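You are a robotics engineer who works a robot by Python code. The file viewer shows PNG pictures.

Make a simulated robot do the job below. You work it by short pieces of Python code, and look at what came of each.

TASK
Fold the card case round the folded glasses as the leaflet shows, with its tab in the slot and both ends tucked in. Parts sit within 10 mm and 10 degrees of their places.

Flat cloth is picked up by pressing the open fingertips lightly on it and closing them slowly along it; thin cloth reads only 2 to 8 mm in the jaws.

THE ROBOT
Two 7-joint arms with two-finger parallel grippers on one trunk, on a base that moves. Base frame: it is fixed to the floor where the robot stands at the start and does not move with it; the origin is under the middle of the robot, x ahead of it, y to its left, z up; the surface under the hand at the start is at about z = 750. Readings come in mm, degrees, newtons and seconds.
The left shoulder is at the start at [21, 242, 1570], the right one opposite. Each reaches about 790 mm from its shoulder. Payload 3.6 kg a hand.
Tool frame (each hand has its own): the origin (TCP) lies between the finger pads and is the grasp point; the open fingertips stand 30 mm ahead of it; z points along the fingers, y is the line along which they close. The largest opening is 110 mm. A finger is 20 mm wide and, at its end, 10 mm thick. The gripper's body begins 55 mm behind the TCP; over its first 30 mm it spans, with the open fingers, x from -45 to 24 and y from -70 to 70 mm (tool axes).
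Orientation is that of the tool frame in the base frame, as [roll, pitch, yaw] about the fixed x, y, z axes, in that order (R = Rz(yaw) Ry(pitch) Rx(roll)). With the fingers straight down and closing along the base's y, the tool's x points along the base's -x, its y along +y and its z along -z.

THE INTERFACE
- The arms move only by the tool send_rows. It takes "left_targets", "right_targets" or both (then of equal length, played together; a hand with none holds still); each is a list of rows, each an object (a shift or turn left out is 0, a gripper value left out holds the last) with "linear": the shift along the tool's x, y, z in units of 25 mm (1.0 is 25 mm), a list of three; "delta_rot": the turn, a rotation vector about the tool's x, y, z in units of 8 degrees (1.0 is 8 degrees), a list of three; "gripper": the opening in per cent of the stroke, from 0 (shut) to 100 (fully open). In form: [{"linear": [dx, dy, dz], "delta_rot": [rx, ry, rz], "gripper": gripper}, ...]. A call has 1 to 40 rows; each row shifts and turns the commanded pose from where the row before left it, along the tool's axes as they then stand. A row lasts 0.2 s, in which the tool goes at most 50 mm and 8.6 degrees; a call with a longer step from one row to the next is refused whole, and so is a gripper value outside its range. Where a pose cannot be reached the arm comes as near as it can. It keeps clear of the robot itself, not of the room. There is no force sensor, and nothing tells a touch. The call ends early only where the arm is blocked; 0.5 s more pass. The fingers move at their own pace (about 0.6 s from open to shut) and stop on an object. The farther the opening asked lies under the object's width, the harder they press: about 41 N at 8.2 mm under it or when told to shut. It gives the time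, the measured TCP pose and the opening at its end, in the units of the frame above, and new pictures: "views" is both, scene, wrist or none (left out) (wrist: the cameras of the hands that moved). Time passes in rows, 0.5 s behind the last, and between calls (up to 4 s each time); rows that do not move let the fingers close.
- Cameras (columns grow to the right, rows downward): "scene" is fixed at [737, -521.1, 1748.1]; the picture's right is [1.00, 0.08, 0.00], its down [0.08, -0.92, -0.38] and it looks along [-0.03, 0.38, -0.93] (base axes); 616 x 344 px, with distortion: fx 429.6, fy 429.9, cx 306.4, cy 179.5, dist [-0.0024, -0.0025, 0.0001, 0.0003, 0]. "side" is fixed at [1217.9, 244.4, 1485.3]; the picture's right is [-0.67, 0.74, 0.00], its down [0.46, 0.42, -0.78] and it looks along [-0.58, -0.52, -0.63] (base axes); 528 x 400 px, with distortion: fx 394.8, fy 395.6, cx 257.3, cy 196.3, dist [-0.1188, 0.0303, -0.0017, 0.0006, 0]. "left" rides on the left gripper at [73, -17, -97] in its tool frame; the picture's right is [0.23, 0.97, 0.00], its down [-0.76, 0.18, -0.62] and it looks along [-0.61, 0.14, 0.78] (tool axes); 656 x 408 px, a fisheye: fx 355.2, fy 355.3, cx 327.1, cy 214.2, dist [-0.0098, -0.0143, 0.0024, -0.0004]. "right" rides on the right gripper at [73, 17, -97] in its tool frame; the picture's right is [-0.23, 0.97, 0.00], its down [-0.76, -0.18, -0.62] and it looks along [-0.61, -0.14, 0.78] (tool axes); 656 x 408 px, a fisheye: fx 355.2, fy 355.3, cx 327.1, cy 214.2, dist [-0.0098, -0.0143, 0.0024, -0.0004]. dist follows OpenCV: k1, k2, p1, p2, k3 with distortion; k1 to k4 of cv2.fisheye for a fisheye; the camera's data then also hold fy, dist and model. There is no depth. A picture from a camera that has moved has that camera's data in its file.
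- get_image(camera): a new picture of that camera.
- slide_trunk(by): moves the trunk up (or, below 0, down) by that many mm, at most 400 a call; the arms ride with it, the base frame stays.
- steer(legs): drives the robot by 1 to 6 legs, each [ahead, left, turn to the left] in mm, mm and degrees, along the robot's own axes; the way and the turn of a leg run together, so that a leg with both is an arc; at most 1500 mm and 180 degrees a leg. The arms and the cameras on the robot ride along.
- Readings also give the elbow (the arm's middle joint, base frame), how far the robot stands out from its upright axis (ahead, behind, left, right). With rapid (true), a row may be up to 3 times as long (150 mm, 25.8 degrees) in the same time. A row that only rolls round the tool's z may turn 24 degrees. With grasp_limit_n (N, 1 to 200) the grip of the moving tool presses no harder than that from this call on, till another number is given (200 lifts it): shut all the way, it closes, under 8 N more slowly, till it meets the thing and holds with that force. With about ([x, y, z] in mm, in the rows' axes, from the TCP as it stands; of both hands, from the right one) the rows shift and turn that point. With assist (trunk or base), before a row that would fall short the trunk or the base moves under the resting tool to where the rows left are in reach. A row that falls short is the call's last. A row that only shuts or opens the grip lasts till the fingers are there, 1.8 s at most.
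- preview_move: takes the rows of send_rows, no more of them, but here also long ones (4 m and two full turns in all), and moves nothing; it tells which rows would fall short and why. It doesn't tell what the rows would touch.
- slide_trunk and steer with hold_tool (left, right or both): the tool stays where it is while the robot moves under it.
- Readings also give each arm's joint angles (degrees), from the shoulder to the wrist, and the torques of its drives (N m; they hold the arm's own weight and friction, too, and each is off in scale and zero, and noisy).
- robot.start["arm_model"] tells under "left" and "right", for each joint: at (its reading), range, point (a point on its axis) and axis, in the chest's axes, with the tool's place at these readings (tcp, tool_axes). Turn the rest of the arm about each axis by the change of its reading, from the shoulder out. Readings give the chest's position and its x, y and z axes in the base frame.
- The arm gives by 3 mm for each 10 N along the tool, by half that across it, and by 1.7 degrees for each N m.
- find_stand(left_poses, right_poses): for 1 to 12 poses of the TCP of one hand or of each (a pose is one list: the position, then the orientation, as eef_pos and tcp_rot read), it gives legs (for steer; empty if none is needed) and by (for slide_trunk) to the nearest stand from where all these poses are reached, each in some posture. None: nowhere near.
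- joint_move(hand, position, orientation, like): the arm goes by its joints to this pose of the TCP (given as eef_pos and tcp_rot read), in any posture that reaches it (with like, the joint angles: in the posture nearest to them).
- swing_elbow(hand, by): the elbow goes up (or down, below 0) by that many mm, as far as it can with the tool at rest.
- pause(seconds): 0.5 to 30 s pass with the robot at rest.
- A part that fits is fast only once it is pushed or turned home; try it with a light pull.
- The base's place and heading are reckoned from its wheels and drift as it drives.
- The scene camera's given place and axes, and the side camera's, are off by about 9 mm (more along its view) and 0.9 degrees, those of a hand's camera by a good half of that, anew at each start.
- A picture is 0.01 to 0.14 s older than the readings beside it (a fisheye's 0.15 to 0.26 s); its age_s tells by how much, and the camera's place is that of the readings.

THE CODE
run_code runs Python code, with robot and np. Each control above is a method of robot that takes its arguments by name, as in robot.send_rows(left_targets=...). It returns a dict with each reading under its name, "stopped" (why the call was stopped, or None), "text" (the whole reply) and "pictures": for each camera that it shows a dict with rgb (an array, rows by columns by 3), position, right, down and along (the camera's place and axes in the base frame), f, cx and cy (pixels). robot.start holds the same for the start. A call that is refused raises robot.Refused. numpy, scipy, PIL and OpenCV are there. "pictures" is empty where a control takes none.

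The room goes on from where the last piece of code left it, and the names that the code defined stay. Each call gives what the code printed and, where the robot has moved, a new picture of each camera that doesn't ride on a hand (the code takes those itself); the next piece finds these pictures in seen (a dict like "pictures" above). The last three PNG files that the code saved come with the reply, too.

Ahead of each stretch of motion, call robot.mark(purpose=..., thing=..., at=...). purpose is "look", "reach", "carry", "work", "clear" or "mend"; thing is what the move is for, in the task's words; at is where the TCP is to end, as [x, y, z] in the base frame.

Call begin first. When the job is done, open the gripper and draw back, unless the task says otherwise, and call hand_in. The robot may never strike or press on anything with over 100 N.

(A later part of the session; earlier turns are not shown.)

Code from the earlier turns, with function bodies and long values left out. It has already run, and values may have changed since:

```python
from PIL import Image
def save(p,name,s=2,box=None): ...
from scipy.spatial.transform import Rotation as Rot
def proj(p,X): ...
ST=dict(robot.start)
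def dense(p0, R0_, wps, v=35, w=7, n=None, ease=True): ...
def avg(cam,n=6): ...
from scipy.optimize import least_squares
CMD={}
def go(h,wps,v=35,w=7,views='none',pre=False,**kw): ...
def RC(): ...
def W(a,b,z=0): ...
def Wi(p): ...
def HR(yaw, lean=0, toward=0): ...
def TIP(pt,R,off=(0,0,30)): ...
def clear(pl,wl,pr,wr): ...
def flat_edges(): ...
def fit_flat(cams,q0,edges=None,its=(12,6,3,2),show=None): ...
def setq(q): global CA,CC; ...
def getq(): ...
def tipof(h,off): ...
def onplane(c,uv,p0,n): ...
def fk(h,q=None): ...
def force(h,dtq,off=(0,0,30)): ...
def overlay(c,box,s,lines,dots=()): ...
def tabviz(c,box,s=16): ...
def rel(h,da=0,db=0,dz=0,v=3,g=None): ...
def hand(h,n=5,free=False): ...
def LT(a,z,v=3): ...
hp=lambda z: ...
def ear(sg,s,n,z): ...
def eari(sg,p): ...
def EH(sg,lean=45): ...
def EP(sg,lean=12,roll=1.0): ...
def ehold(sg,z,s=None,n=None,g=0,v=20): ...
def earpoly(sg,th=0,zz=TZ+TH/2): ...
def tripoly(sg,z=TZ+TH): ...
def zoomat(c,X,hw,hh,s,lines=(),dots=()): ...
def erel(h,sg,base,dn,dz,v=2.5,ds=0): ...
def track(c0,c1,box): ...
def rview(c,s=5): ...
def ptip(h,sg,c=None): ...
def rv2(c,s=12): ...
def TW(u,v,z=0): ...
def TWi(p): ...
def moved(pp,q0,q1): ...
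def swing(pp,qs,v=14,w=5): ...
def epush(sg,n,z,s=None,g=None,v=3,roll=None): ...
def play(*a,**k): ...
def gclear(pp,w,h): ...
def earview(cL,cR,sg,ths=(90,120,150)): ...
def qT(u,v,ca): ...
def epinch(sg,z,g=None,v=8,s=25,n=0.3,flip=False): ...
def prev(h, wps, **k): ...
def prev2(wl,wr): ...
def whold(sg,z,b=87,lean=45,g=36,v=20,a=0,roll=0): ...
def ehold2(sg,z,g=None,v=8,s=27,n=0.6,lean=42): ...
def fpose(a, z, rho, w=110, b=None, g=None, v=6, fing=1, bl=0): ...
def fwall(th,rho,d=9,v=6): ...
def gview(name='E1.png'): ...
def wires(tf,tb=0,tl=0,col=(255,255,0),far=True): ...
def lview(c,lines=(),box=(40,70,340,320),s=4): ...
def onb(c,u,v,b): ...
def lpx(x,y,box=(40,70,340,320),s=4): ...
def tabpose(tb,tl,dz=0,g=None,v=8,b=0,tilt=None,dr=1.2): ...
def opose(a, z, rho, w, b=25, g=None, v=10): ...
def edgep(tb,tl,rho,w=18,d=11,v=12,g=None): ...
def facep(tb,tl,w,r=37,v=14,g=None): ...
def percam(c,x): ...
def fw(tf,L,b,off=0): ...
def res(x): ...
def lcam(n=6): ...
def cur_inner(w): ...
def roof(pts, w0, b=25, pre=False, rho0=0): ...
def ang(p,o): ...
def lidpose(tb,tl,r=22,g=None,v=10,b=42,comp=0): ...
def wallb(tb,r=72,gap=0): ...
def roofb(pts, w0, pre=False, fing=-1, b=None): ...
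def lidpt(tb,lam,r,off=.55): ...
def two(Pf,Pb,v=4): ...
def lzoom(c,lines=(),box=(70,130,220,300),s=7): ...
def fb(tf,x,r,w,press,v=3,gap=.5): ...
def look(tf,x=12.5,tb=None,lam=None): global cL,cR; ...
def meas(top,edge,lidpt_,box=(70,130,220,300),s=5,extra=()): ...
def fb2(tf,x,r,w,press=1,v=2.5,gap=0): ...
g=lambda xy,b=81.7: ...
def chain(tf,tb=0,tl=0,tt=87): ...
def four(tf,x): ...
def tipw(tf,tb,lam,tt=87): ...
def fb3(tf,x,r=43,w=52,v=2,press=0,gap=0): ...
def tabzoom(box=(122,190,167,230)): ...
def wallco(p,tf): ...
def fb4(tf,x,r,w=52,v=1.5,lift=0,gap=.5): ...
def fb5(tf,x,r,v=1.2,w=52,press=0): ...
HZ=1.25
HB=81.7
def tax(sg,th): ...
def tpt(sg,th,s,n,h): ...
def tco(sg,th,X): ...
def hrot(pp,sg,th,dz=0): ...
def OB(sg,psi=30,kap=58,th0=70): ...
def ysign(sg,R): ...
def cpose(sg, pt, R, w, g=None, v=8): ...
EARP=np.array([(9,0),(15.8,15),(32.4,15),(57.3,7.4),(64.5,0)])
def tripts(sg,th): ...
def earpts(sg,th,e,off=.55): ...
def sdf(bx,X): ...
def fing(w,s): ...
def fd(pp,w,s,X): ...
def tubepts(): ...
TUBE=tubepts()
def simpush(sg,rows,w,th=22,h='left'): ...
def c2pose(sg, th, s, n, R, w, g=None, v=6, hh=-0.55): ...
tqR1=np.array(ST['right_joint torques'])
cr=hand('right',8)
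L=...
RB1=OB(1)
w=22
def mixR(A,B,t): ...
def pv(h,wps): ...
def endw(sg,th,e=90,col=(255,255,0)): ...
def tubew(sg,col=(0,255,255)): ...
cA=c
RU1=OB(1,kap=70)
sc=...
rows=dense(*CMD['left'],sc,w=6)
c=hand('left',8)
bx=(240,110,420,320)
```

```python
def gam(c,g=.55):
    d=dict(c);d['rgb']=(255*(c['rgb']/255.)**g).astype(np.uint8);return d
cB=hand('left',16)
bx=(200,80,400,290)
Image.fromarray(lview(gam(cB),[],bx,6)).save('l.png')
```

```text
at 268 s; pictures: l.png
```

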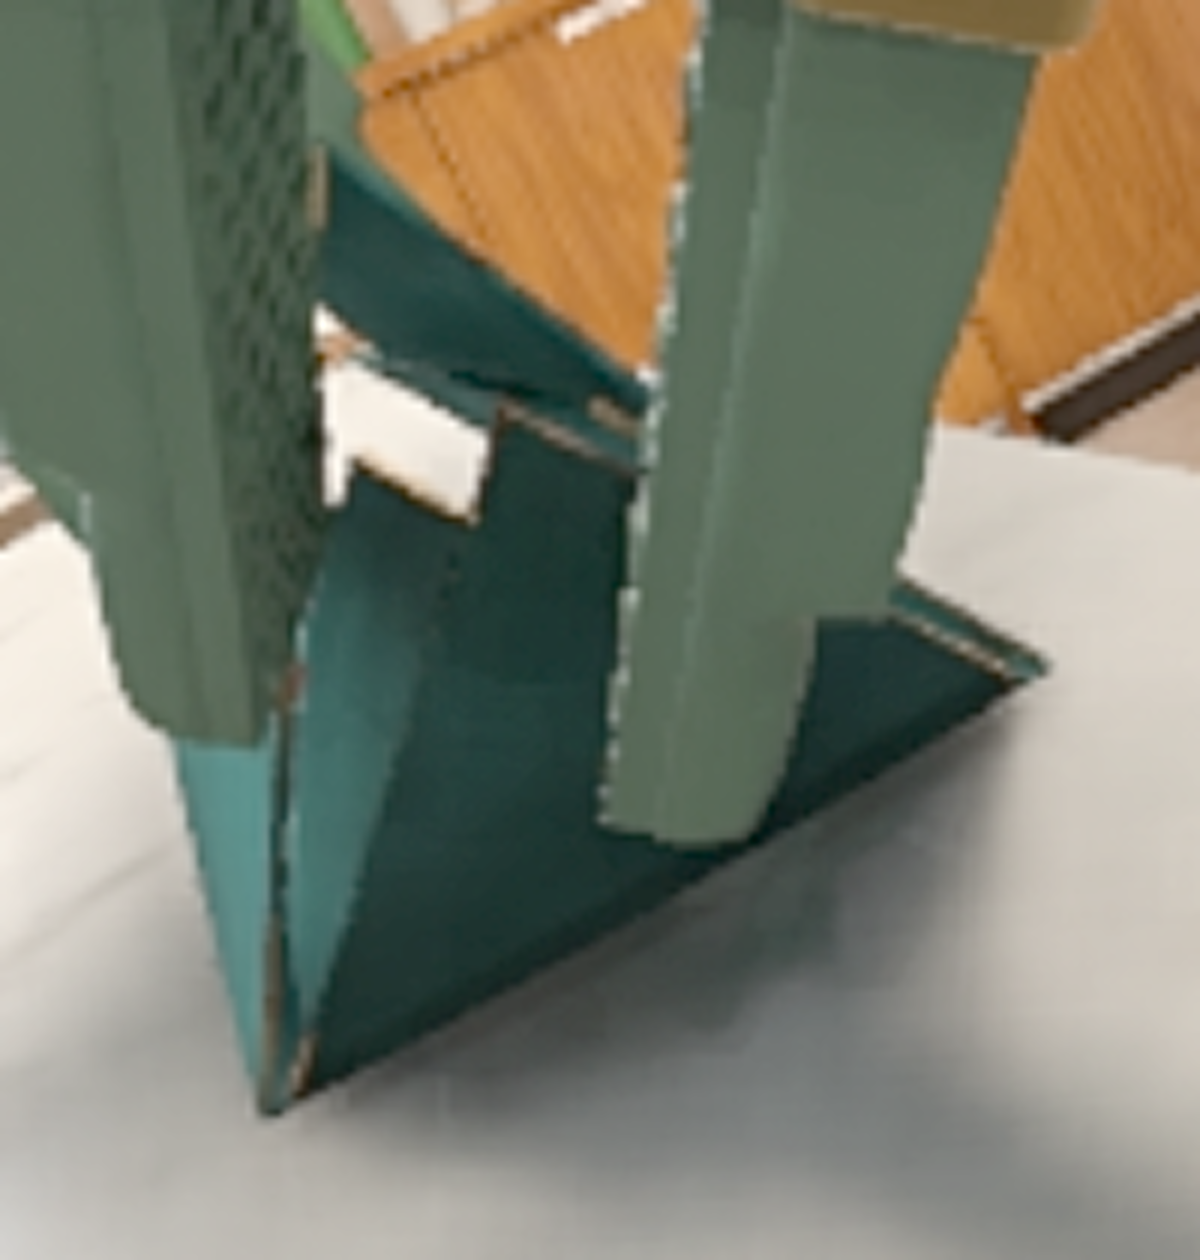

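```python
def endmodel(sg,x):
    da,db,dz,th,e,no,roll=x;r,h,s,n=tax(sg,th);c_,si=np.cos(np.radians(e)),np.sin(np.radians(e));o=tpt(sg,th,0,0,0)
    M=dict(A=(-2.4,sg*HB,72.5),B=(40.5,sg*HB,HZ),F=(-40.5,sg*HB,HZ),top=(-14.4,sg*HB,43),T=o,Tb=(37.8,sg*HB,HZ),Tf=(-37.8,sg*HB,HZ))
    for i,(a,b) in enumerate(EARP): M['e%d'%i]=o+a*s+no*n+b*(c_*n+si*h)
    Rr=Rot.from_euler('y',roll,degrees=True)
    return {k:W(*(Rr.apply(np.array(v,float)-[0,0,30])+[0,0,30]+[da,db,dz])) for k,v in M.items()}
def fitend(c,sg,obs,bx,s,x0,pri=(5,3,3,30,10,.7,1)):
    def res(x):
        M=endmodel(sg,x);return np.r_[np.concatenate([(proj(c,M[k])[0]-lpx(*v,bx,s))/.6 for k,v in obs.items()]),(x-np.array(x0))/pri]
    f=least_squares(res,x0);print('da,db,dz,th,e,no,roll',f.x.round(1),'rms',np.sqrt(np.mean(f.fun[:2*len(obs)]**2))*.6);return f.x
def endlines(sg,x):
    M=endmodel(sg,x);return [([M[k] for k in('F','B','A')],(0,255,255)),([M[k] for k in('F','top')],(0,255,255)),([M[k] for k in('Tf','T','Tb')],(255,255,0)),([M['e%d'%i] for i in range(5)],(255,128,0))]
x=fitend(cB,1,dict(A=(322,148),B=(270,1110),F=(1045,670),top=(592,402),T=(503,407),e0=(474,520),e1=(355,463)),bx,6,[0,0,0,50,90,0,0]);xB=x
def fingw(c,w):
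    p,R=c['tp'];L=[]
    for s in(1,-1):
        L.append(([p+R.apply(q) for q in((10,s*w/2,0),(10,s*w/2,30),(-10,s*w/2,30),(-10,s*w/2,0))],(255,0,255)))
    return L
Image.fromarray(lview(gam(cB),endlines(1,x)+fingw(cB,22.1),bx,6)).save('l.png')
for nm,o in(('C1',(-10,-ysign(1,RB1)*11,30)),('C2',(-10,ysign(1,RB1)*11,30))):
    X=Wi(cB['tp'][0]+cB['tp'][1].apply(o))-x[:3];print(nm,X,tco(1,x[3],X))
```

```text
da,db,dz,th,e,no,roll [ 2.2 -5.4  0.3 51.2 87.1 -0.2 -0.1] rms 0.6350783008636395
C1 [ -4.6 112.3  34.9] [ 15.1 -14.1  -2.8]
C2 [ 11.9 105.3  47.6] [18.5  3.  10.7]
at 268 s; pictures: l.png
```

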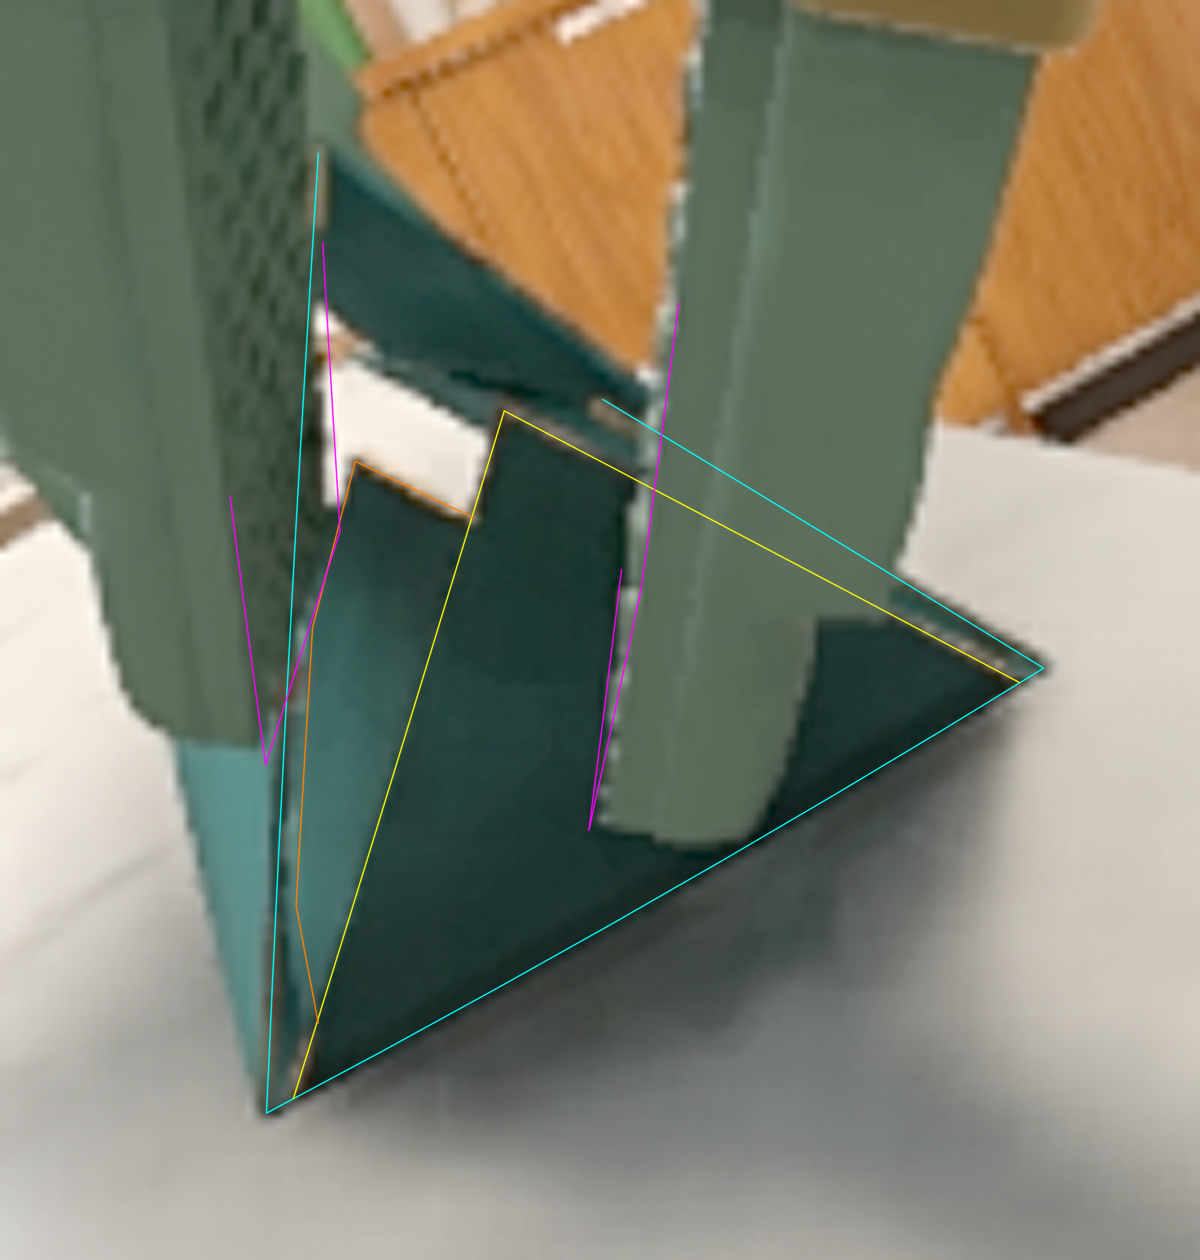

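```python
cr2=hand('right',8)
Image.fromarray(np.hstack([overlay(cr,np.array([200,0,400,120]),4,L),overlay(cr2,np.array([200,0,400,120]),4,L)])).save('r.png')
x=fitend(cB,1,dict(A=(322,148),B=(270,1110),F=(1045,670),top=(592,402),T=(503,407),e0=(474,520),e1=(355,463)),bx,6,[0,-2.3,0,50,90,0,0],pri=(5,.1,3,30,10,.7,1));xB=x
for nm,o in(('C1',(-10,-ysign(1,RB1)*11,30)),('C2',(-10,ysign(1,RB1)*11,30))):
    X=Wi(cB['tp'][0]+cB['tp'][1].apply(o))-x[:3];print(nm,X,tco(1,x[3],X), Wi(CMD['left'][0]+CMD['left'][1].apply(o)))
```

```text
da,db,dz,th,e,no,roll [ 2.7 -2.4  0.9 51.  87.9 -0.2 -0.1] rms 1.004333349593892
C1 [ -5.1 109.2  34.2] [ 16.9 -15.6  -0.6] [ -2.1 105.4  36.8]
C2 [ 11.4 102.2  47. ] [20.4  1.4 12.8] [14.4 98.3 49.5]
at 268 s; pictures: r.png
```

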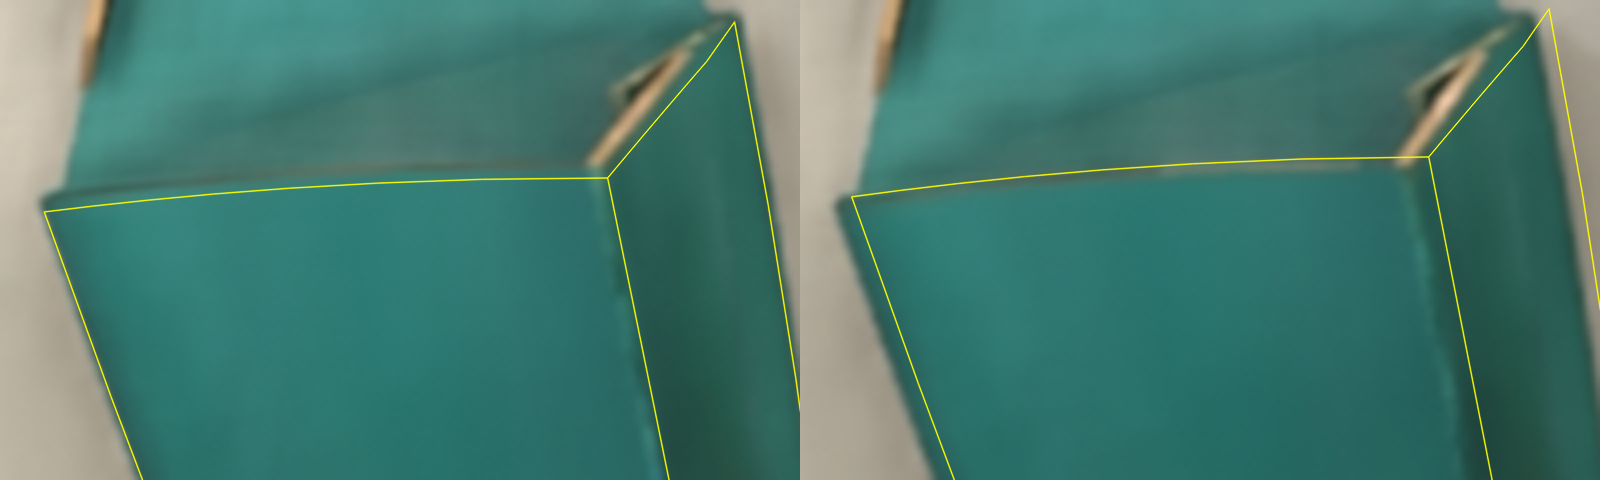

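```python
DL=np.array([3.0,-3.8,2.6])
def sh(p,D): return (p[0]+RC().apply(D),*p[1:])
wp=[sh(c2pose(1,th,21,n,RB1,w,v=3),DL) for th,n in((58,-1.7),(65,-1.7),(71,-1.7))]
robot.mark(purpose='work',thing='ear of the first end: guide it inside the back wall',at=wp[-1][0].tolist())
r=go('left',wp)
print(tipof('left',(-10,-ysign(1,RB1)*11,30)),force('right',np.array(ST['right_joint torques'])-tqR1))
cC=hand('left',16)
bx=(200,80,400,290)
Image.fromarray(lview(gam(cC),[],bx,6)).save('l.png')
```

```text
t269.4 left [ 858.1 -304.3  809.3] [138.8, 28.6, -149.0] g 22.2 err [ 0.4 -2.1 -0.3] [-0.2  0.2  0.4] 
    q [36.8, 33.2, -70.8, 109.1, 57.3, -46.3, -47.7] tq [12.75, -1.15, 5.98, 7.71, 0.35, 1.04, 0.02]
[-5.1 92.3 37.9] [-0.2 -1.1  8.8]
at 269 s; pictures: scene, side, l.png
```

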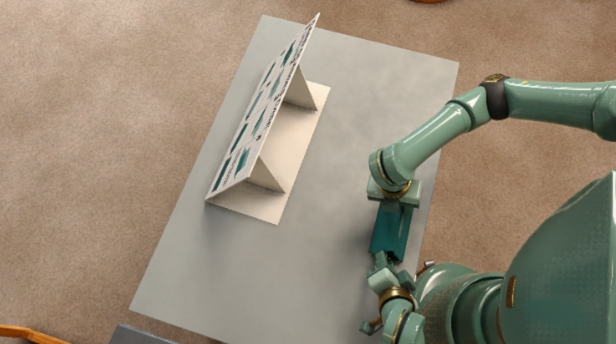

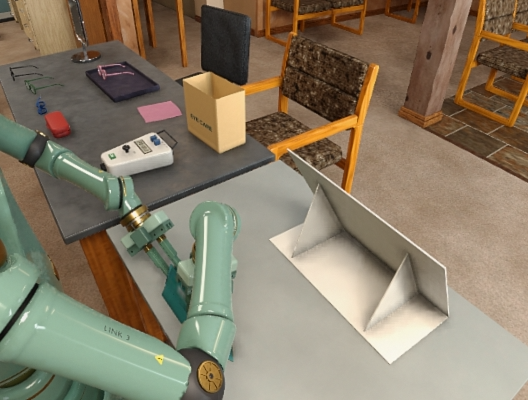

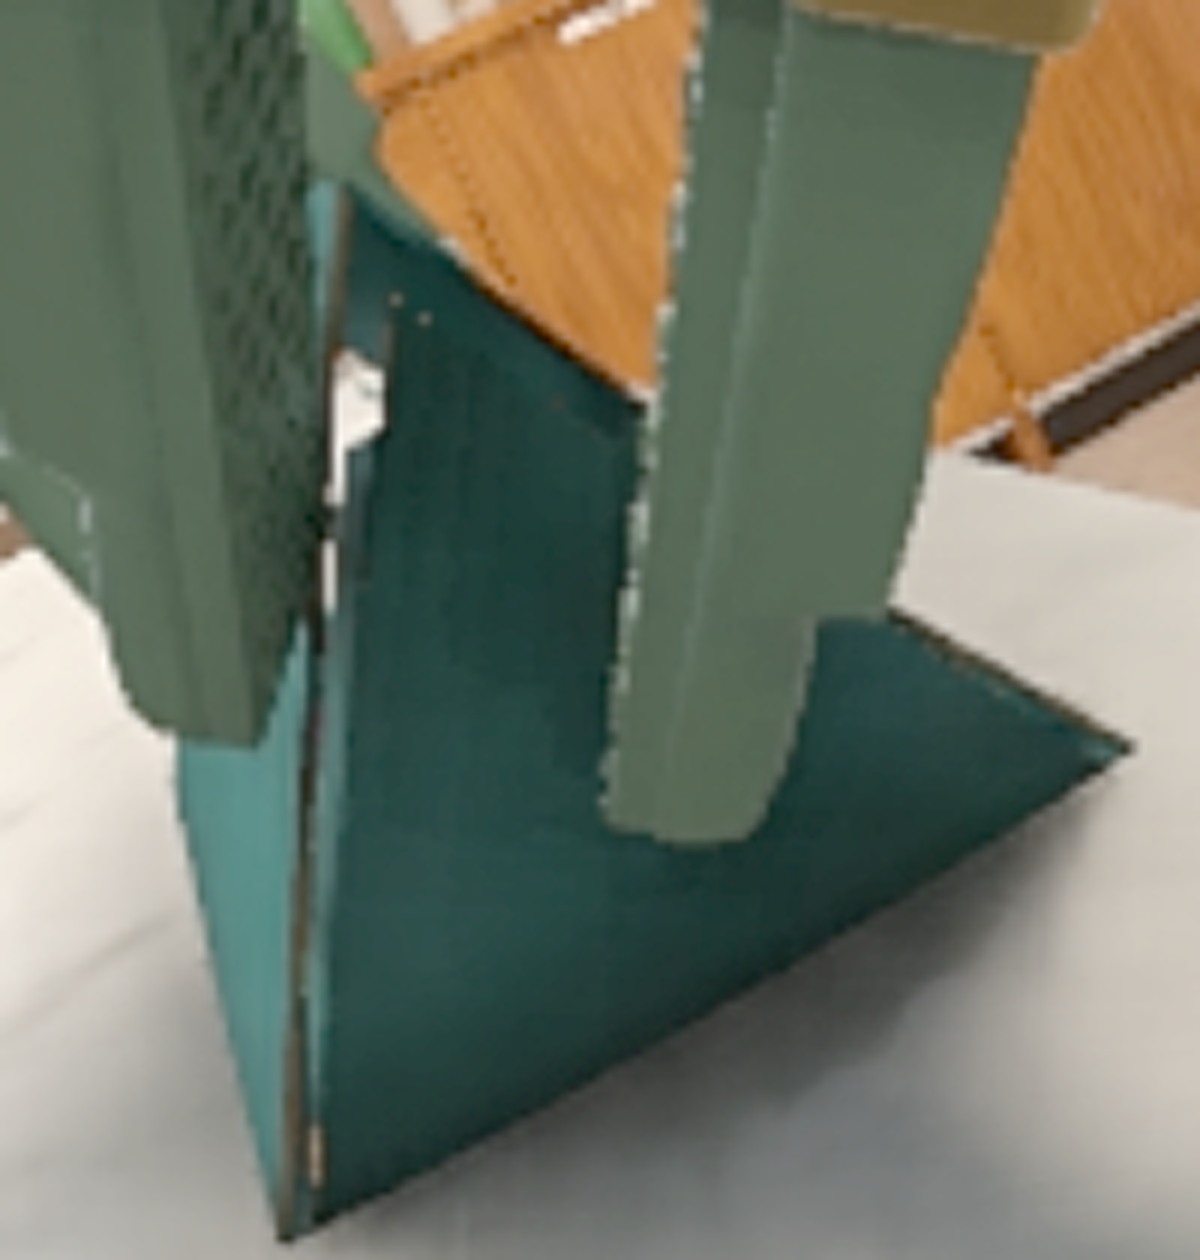

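```python
x=fitend(cC,1,dict(A=(343,192),B=(290,1238),F=(1130,748),T=(395,298),e0=(381,425),e1=(346,450)),bx,6,[0,-2.3,0,71,97,0,0],pri=(5,3,3,30,10,.7,1));xC=x
for nm,o in(('C1',(-10,-ysign(1,RB1)*11,30)),('C2',(-10,ysign(1,RB1)*11,30))):
    X=Wi(cC['tp'][0]+cC['tp'][1].apply(o))-x[:3];print(nm,X,tco(1,x[3],X), Wi(CMD['left'][0]+CMD['left'][1].apply(o)))
Image.fromarray(lview(gam(cC),endlines(1,x)+fingw(cC,22.1),bx,5)).save('l.png')
```

```text
da,db,dz,th,e,no,roll [ 1.4 -2.5 -0.4 76.1 96.4  0.2  0. ] rms 0.4261337361961331
C1 [-6.5 94.5 38.2] [ 19.7 -18.9  -3.5] [-4.5 90.4 38.4]
C2 [10.  87.5 50.9] [18.7  0.8  6.3] [12.  83.3 51.1]
at 269 s; pictures: l.png
```

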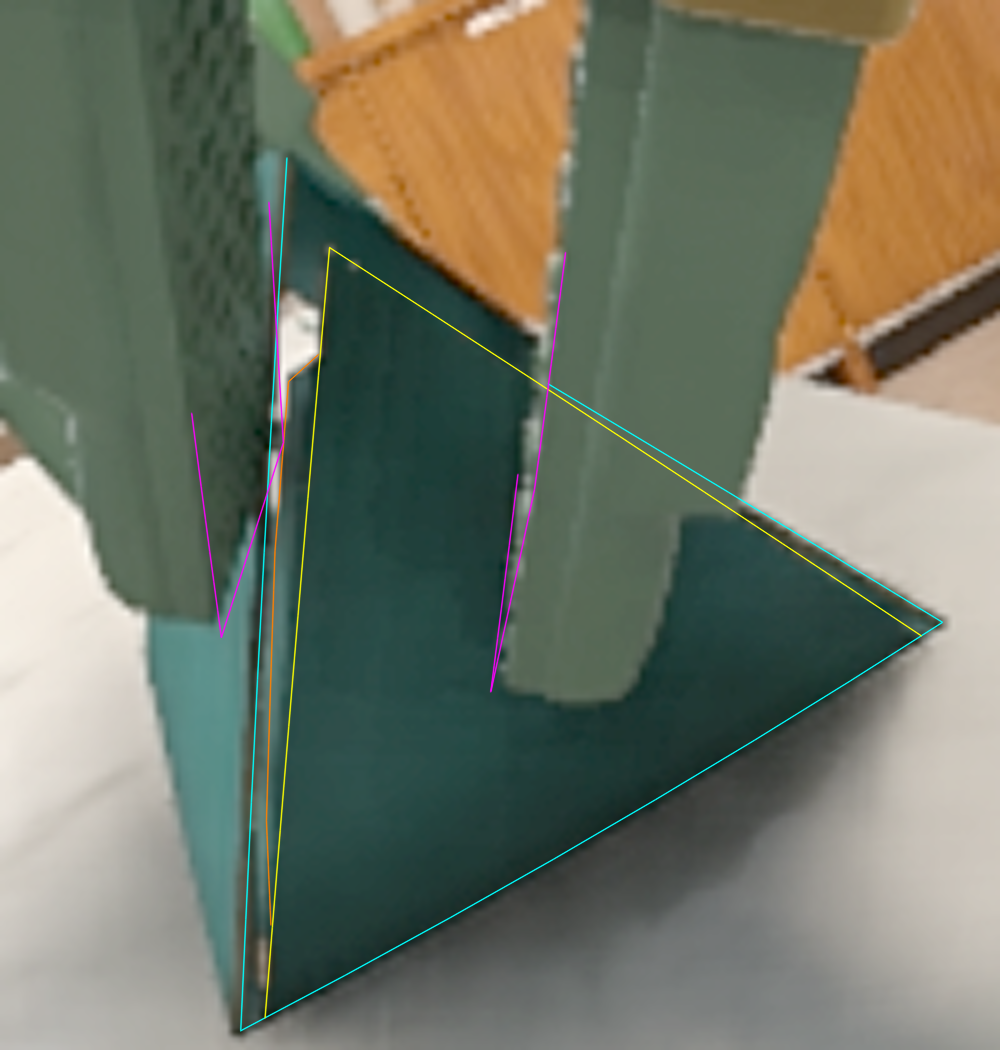

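```python
wp=[sh(c2pose(1,th,21,n,RB1,w,v=3),DL) for th,n in((72,4.3),(80,4.8),(89,4.8))]
robot.mark(purpose='work',thing='first end of the card case: push it home',at=wp[-1][0].tolist())
tqL=np.array(ST['left_joint torques'])
r=go('left',wp)
print(tipof('left',(-10,-ysign(1,RB1)*11,30)),force('right',np.array(ST['right_joint torques'])-tqR1),force('left',np.array(ST['left_joint torques'])-tqL))
cD=hand('left',16)
bx=(190,65,410,290)
Image.fromarray(lview(gam(cD),[],bx,5)).save('l.png')
```

```text
t271.2 left [ 854.8 -293.1  810.6] [139.0, 28.4, -148.9] g 22.8 err [-0.  -3.1 -1.6] [-0.5  0.3  0.5] 
    q [37.9, 31.3, -71.0, 107.9, 57.6, -47.4, -46.9] tq [12.48, -3.27, 6.04, 8.74, 0.58, 1.66, 0.07]
[ 0.7 82.3 39.1] [-0.7 -3.5  9.5] [-0.1  4.3 -0.4]
at 271 s; pictures: scene, side, l.png
```

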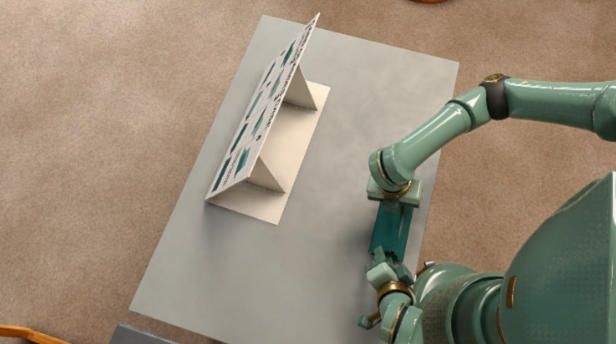

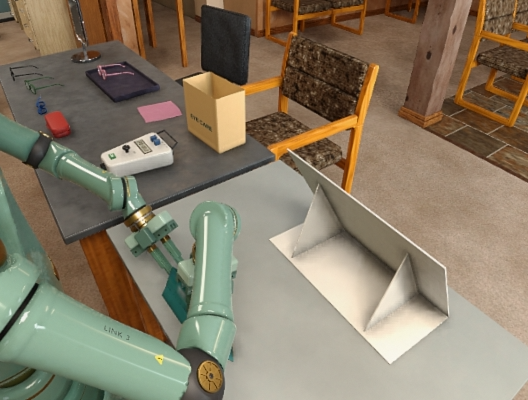

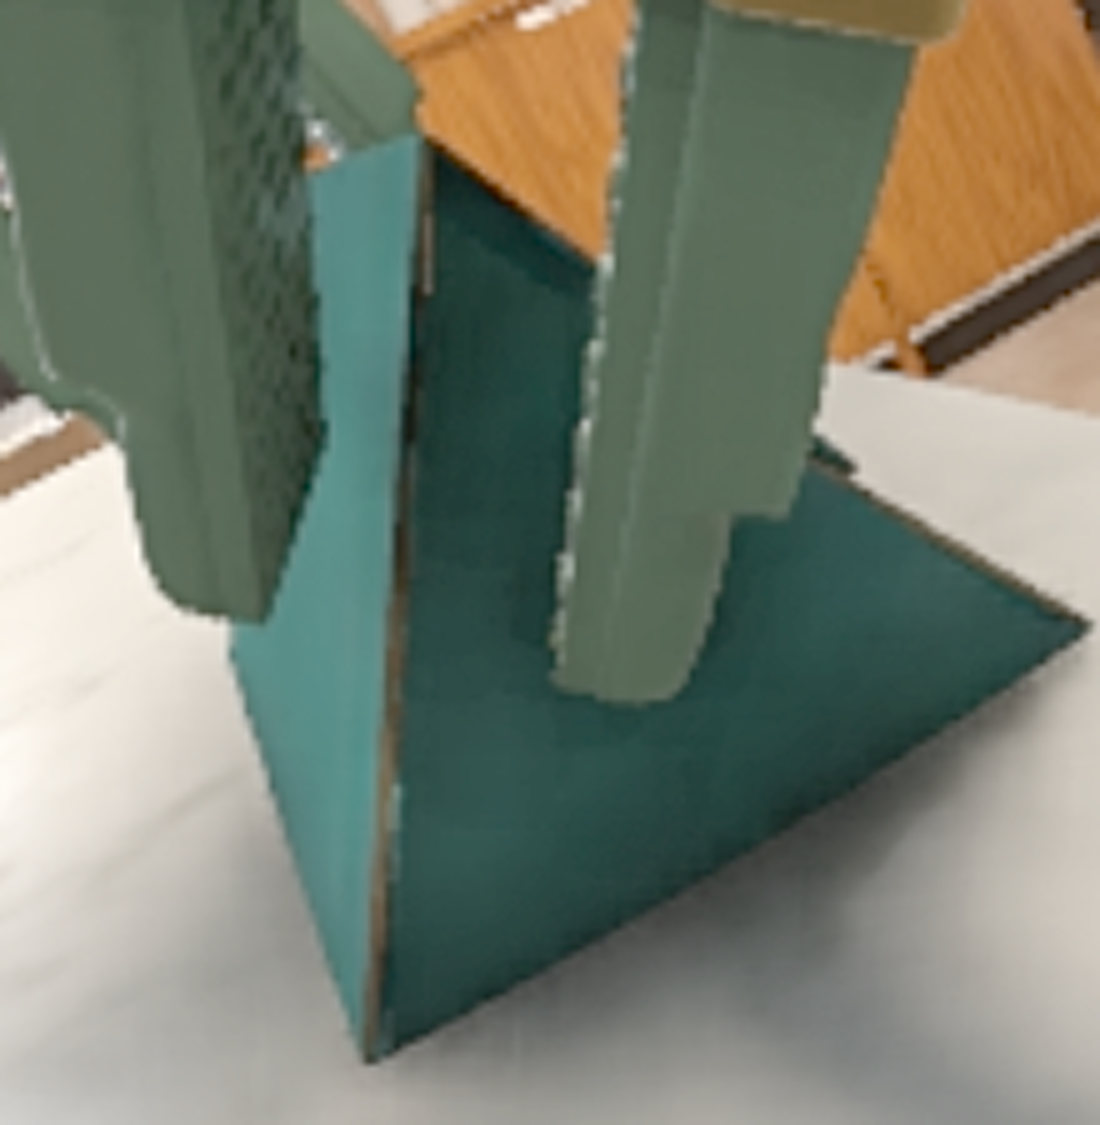

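```python
wp=[rel('left',0,5,0,v=3),rel('left',0,16,3,v=6)]
robot.mark(purpose='clear',thing='first end of the card case',at=wp[-1][0].tolist())
r=go('left',wp)
print(tipof('left',(-10,-ysign(1,RB1)*11,30)),force('right',np.array(ST['right_joint torques'])-tqR1),force('left',np.array(ST['left_joint torques'])-tqL))
cE=hand('left',16)
bx=(190,65,410,290)
Image.fromarray(lview(gam(cE),[],bx,5)).save('l.png')
```

```text
t272.5 left [ 852.3 -307.2  813.5] [138.7, 28.6, -149.6] g 22.4 err [ 1.2 -1.6 -1.7] [-0.2  0.3 -0.1] 
    q [38.5, 34.1, -71.2, 109.1, 60.0, -45.8, -49.0] tq [12.41, 0.68, 6.45, 6.49, 0.25, 0.79, -0.09]
[-0.3 96.5 42.1] [-1.1 -3.2 10.2] [-0.4 -2.3  0.3]
at 273 s; pictures: scene, side, l.png
```

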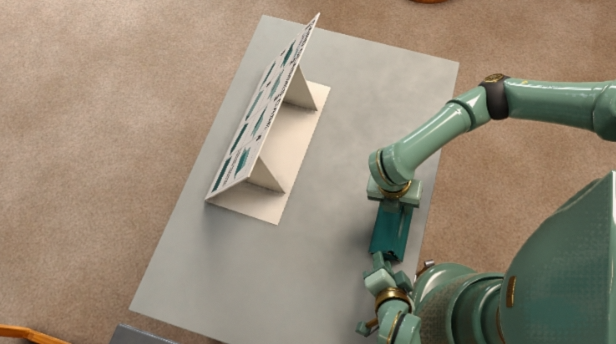

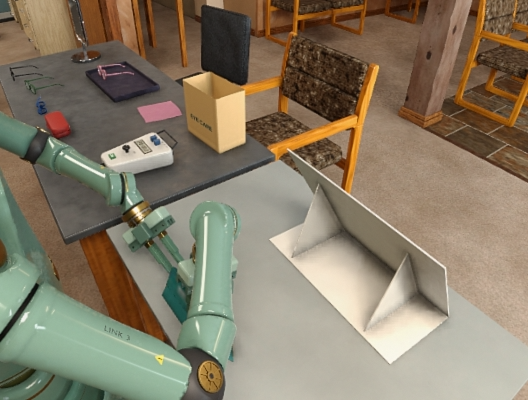

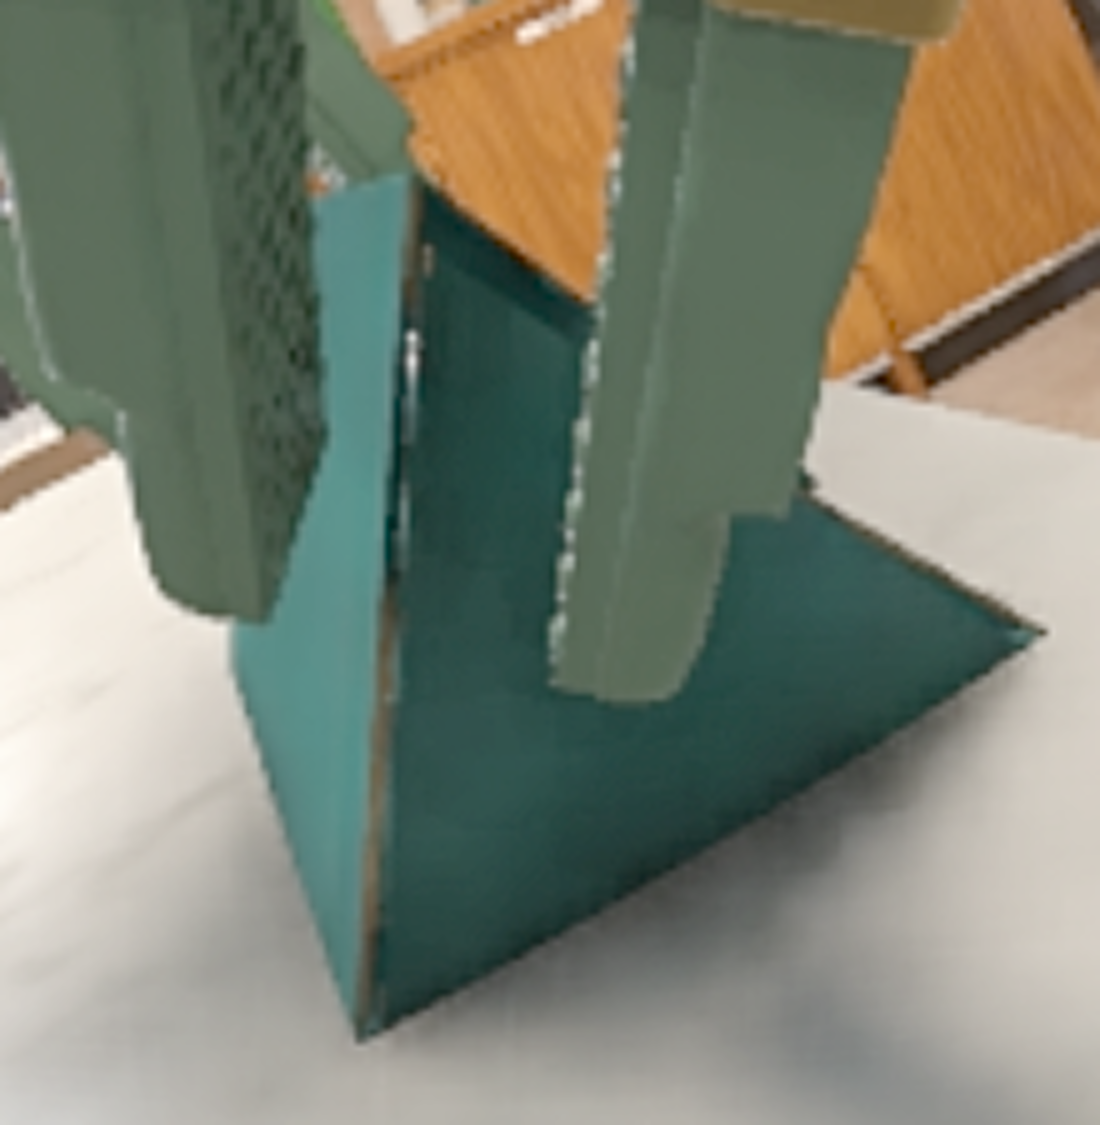

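```python
x=fitend(cE,1,dict(A=(414,181),B=(364,1038),F=(1042,631),T=(428,246)),bx,5,[1.4,-2.3,0,85,95,0,0],pri=(5,3,3,30,10,.7,1));xE=x
X=Wi(cE['tp'][0]+cE['tp'][1].apply((-10,-ysign(1,RB1)*11,30)))-x[:3];print(X,tco(1,x[3],X))
ims=[]
for th in(80,85,90):
    y=x.copy();y[3]=th;ims.append(lview(gam(cE,.45),endlines(1,y)[:3],(285,190,345,265),8))
ims.insert(0,lview(gam(cE,.45),[],(285,190,345,265),8))
Image.fromarray(np.hstack(ims)).save('l.png')
cs=avg('scene',10);cd=avg('side',10)
save(cs,'s.png',8,(345,190,445,300))
```

```text
da,db,dz,th,e,no,roll [ 1.1 -0.2 -0.3 87.2 95.   0.  -0. ] rms 0.24438320933490418
[-0.7 96.2 43.3] [ 19.4 -12.  -12.4]
at 273 s; pictures: l.png, s.png
```

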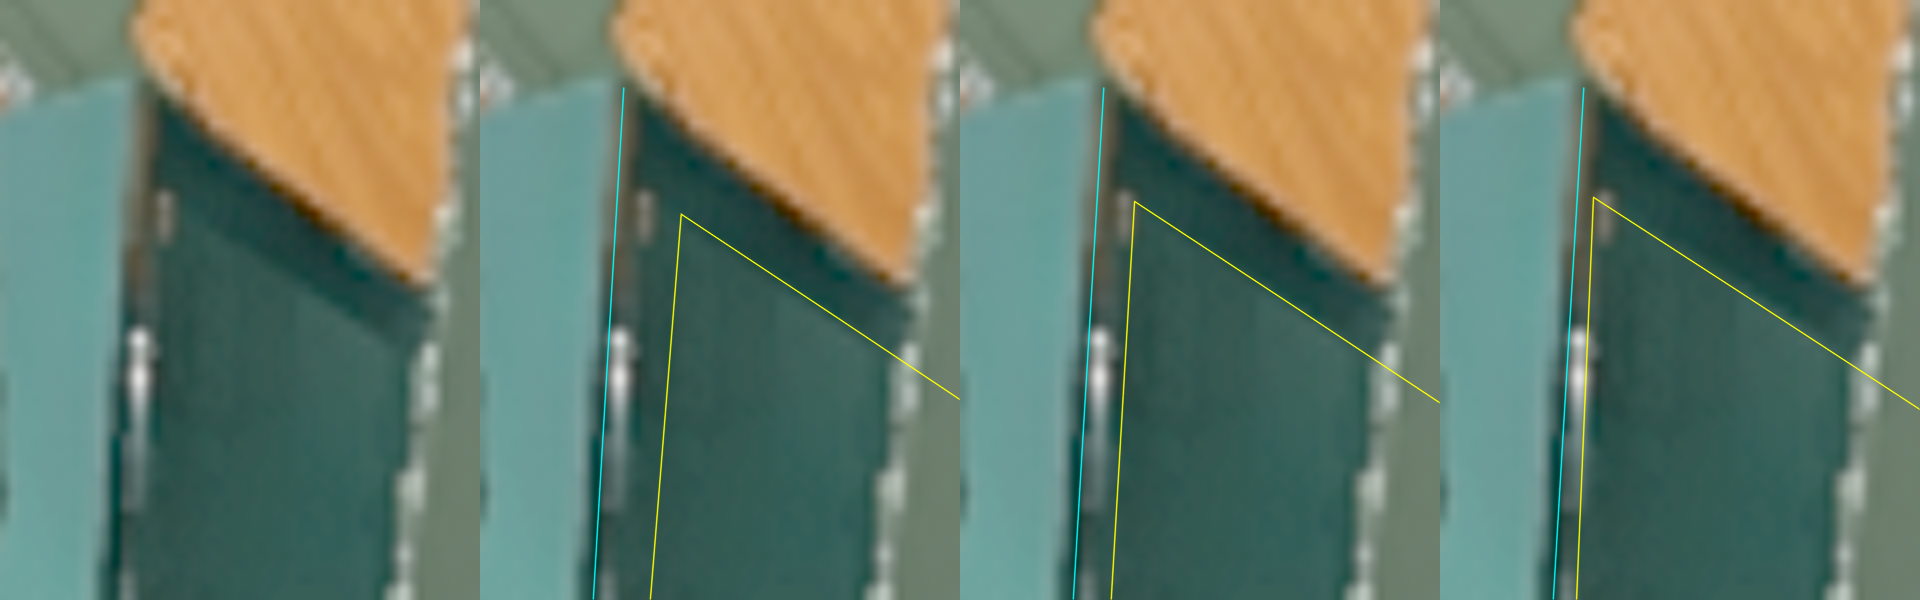

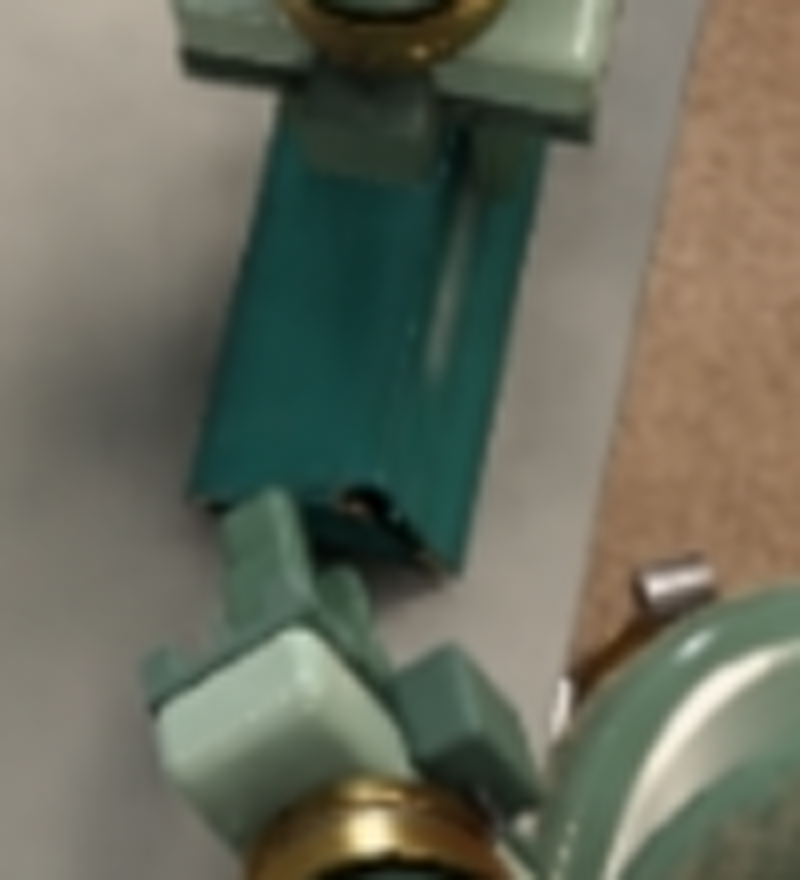

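```python
RL=HR(90)
def lroof(a,b,z,g=None,v=10): return (TIP((a,b,z),RL),RL,g,v)
Rl=CMD['left'][1]
wl=[(TIP((4,108,62),mixR(Rl,RL,.45)),mixR(Rl,RL,.45),50,16),(TIP((0,92,64),mixR(Rl,RL,.9)),mixR(Rl,RL,.9),None,16),lroof(0,62,55,v=18),lroof(0,38,50,v=14)]
EP_=ehold2(-1,2,s=27,n=.3);Re=EP_[1];zt=Re.apply([0,0,1])
Rr0=CMD['right'][1]
wr=[rel('right',0,-2,12,v=8,g=48),rel('right',0,-42,26,v=22),(TIP((4,-112,62),mixR(Rr0,Re,.45)),mixR(Rr0,Re,.45),26,22),(EP_[0]-zt*26,Re,None,16)]
a=dense(*CMD['left'],wl);b=dense(*CMD['right'],wr);n=max(len(a),len(b));a=dense(*CMD['left'],wl,n=n);b=dense(*CMD['right'],wr,n=n)
XL=np.vstack([TUBE,tripts(1,86)[::7]]);XR=np.vstack([TUBE,tripts(-1,0)[::7],earpts(-1,0,87)])
gl,gr=22,40
for x,y in zip(a,b):
    gl=x[2] or gl;gr=y[2] or gr
    print(Wi(x[0]),gl,'%.1f %.1f'%(fd(x,gl,1,XL)[0],fd(x,gl,-1,XL)[0]),'|',Wi(y[0]),gr,'%.1f %.1f'%(fd(y,gr,1,XR)[0],fd(y,gr,-1,XR)[0]),clear(x[:2],gl,y[:2],gr).min())
_=play(a,b,pre=True)
RB2=OB(-1);RU2=OB(-1,kap=70)
for tgt in(EP_,hrot(EP_,-1,46),cpose(-1,(-1.5,-150,16),RU2,22),c2pose(-1,90,21,5,RB2,22)): pv('right',[tgt])
print([clear(lroof(0,36,39)[:2],40,hrot(EP_,-1,th),0).min() for th in(40,44,48)])
```

```text
[  8.5 119.6  68.1] 50 21.9 15.5 | [  8.2 -27.6  68.6] 48 3.6 2.2 79.0
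[  5.7 119.9  73.9] 50 22.5 16.6 | [  8.2 -28.9  76.2] 48 7.3 6.1 81.0
[  2.9 120.1  79.7] 50 23.2 18.9 | [  8.2 -47.2  83.2] 48 10.8 9.7 94.0
[  0.1 120.4  85.5] 50 24.0 22.6 | [  8.2 -67.2  90.2] 48 14.3 13.3 108.0
[ -1.4 117.6  89.3] 50 23.7 23.3 | [  7.3 -81.8  90.7] 26 3.1 6.3 124.0
[ -1.4 111.1  90.6] 50 22.0 19.8 | [  6.3 -95.9  90.6] 26 2.0 9.2 137.0
[ -1.4 104.6  91.8] 50 20.6 16.7 | [   5.3 -109.9   90.5] 26 9.0 17.4 147.0
[-1.3 98.1 93.1] 50 19.5 15.3 | [   4.2 -122.7   88.9] 26 18.2 27.8 148.0
[-1.1 87.5 92. ] 50 17.8 14.0 | [   3.  -128.9   80.1] 26 20.0 31.8 140.0
[-0.4 71.  87.5] 50 15.2 11.5 | [   1.7 -135.1   71.4] 26 23.3 24.3 128.0
[ 0.  56.2 83.8] 50 13.2 10.1 | [   0.5 -141.3   62.6] 26 24.4 17.7 119.0
[ 0.  43.2 81.1] 50 11.8 8.7 | [  -0.8 -147.5   53.8] 26 18.1 14.3 114.0
[-0. 38. 80.] 50 11.2 8.2 | [  -1.3 -149.9   50.3] 26 16.2 14.4 112.0
PRE: every row is in reach
3 every row is in reach
2 every row is in reach
3 every row is in reach
3 every row is in reach
[np.float64(17.0), np.float64(7.0), np.float64(0.0)]
at 273 s; pictures: scene, side
```

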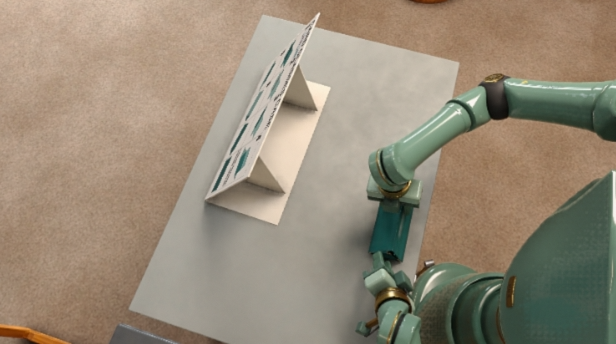

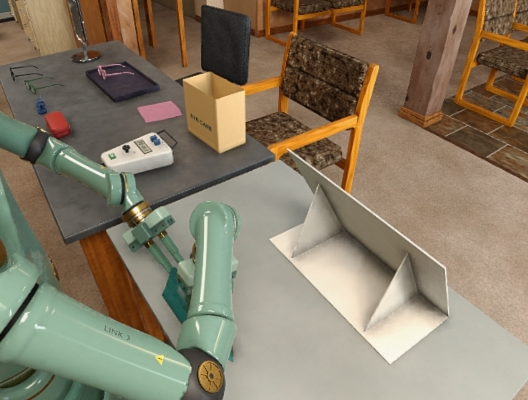

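```python
RL=Rot.from_rotvec(RC().apply([0,-1,0])*-14,degrees=True)*HR(90)
print([clear(lroof(2.5,36,38.5)[:2],40,hrot(EP_,-1,th),0).min() for th in(40,44,48)])
wl=[(TIP((4,108,62),mixR(Rl,RL,.45)),mixR(Rl,RL,.45),50,16),(TIP((3,92,63),mixR(Rl,RL,.9)),mixR(Rl,RL,.9),None,16),lroof(3.5,62,54,v=18),lroof(3.5,38,48,v=14)]
wr=[rel('right',0,-2,12,v=8,g=50),rel('right',0,-42,26,v=22),(TIP((4,-112,62),mixR(Rr0,Re,.45)),mixR(Rr0,Re,.45),None,22),(EP_[0]-zt*26,Re,22,16)]
a=dense(*CMD['left'],wl);b=dense(*CMD['right'],wr);n=max(len(a),len(b));a=dense(*CMD['left'],wl,n=n);b=dense(*CMD['right'],wr,n=n)
gl,gr=22,40;mins=[]
for x,y in zip(a,b):
    gl=x[2] or gl;gr=y[2] or gr
    mins.append([fd(x,gl,1,XL)[0],fd(x,gl,-1,XL)[0],fd(y,gr,1,XR)[0],fd(y,gr,-1,XR)[0],clear(x[:2],gl,y[:2],gr).min()])
print(np.array(mins).round(0).T)
ok=np.array(mins)[:,:4].min()>2.5
if ok:
    robot.mark(purpose='reach',thing='ear of the second end (right hand) and roof of the card case (left hand)',at=wr[-1][0].tolist())
    r=play(a,b,grasp_limit_n=30)
    cl=hand('left',10,free=True);cr=hand('right',10,free=True)
    Image.fromarray(lview(gam(cr,.7),endw(-1,0,87)+tubew(-1),(200,30,600,330),3)).save('r.png')
    L2=[([W(40.5,-81.7,1.25),W(40.5,81.7,1.25),W(-2.4,81.7,72.5),W(-26,81.7,29.5),W(-40.5,81.7,1.25),W(-40.5,-81.7,1.25)],(255,255,0)),([W(-2.4,-81.7,72.5),W(-2.4,81.7,72.5)],(255,255,0))]
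    Image.fromarray(overlay(cl,np.array([180,0,480,320]),4,L2)).save('l.png')
```

```text
[np.float64(28.0), np.float64(19.0), np.float64(9.0)]
[[ 22.  22.  23.  23.  24.  22.  21.  20.  18.  17.  14.  12.  10.   9.]
 [ 16.  17.  19.  22.  26.  23.  20.  17.  15.  13.  10.   9.   7.   7.]
 [  4.   8.  11.  14.  15.  14.  13.  16.  19.  21.  25.  22.  16.  14.]
 [  3.   6.  10.  13.  15.  17.  21.  30.  28.  30.  23.  16.  13.  13.]
 [ 78.  80.  89. 102. 118. 132. 143. 153. 152. 143. 131. 122. 117. 116.]]
t276.4 left [ 865.6 -227.4  826. ] [-165.9, 0.0, -103.3] g 50.2 err [-3.4 -1.3 -1.1] [-0.  -0.1 -0. ] 
    q [64.8, -4.8, -83.4, 70.5, 106.0, -111.1, 20.8] tq [18.39, -3.51, 7.2, 4.11, 0.35, 0.05, -0.05]
t276.4 right [923.8 -45.  800.4] [180.0, 42.2, 46.7] g 22.4 err [-0.   0.9  0.1] [-0.1  0.1 -0. ] 
    q [-8.6, 40.9, -2.4, 111.8, 90.7, -71.7, -33.8] tq [4.29, 7.39, 4.46, 4.68, 0.39, 0.49, -0.17]
at 276 s; pictures: scene, side, r.png, l.png
```

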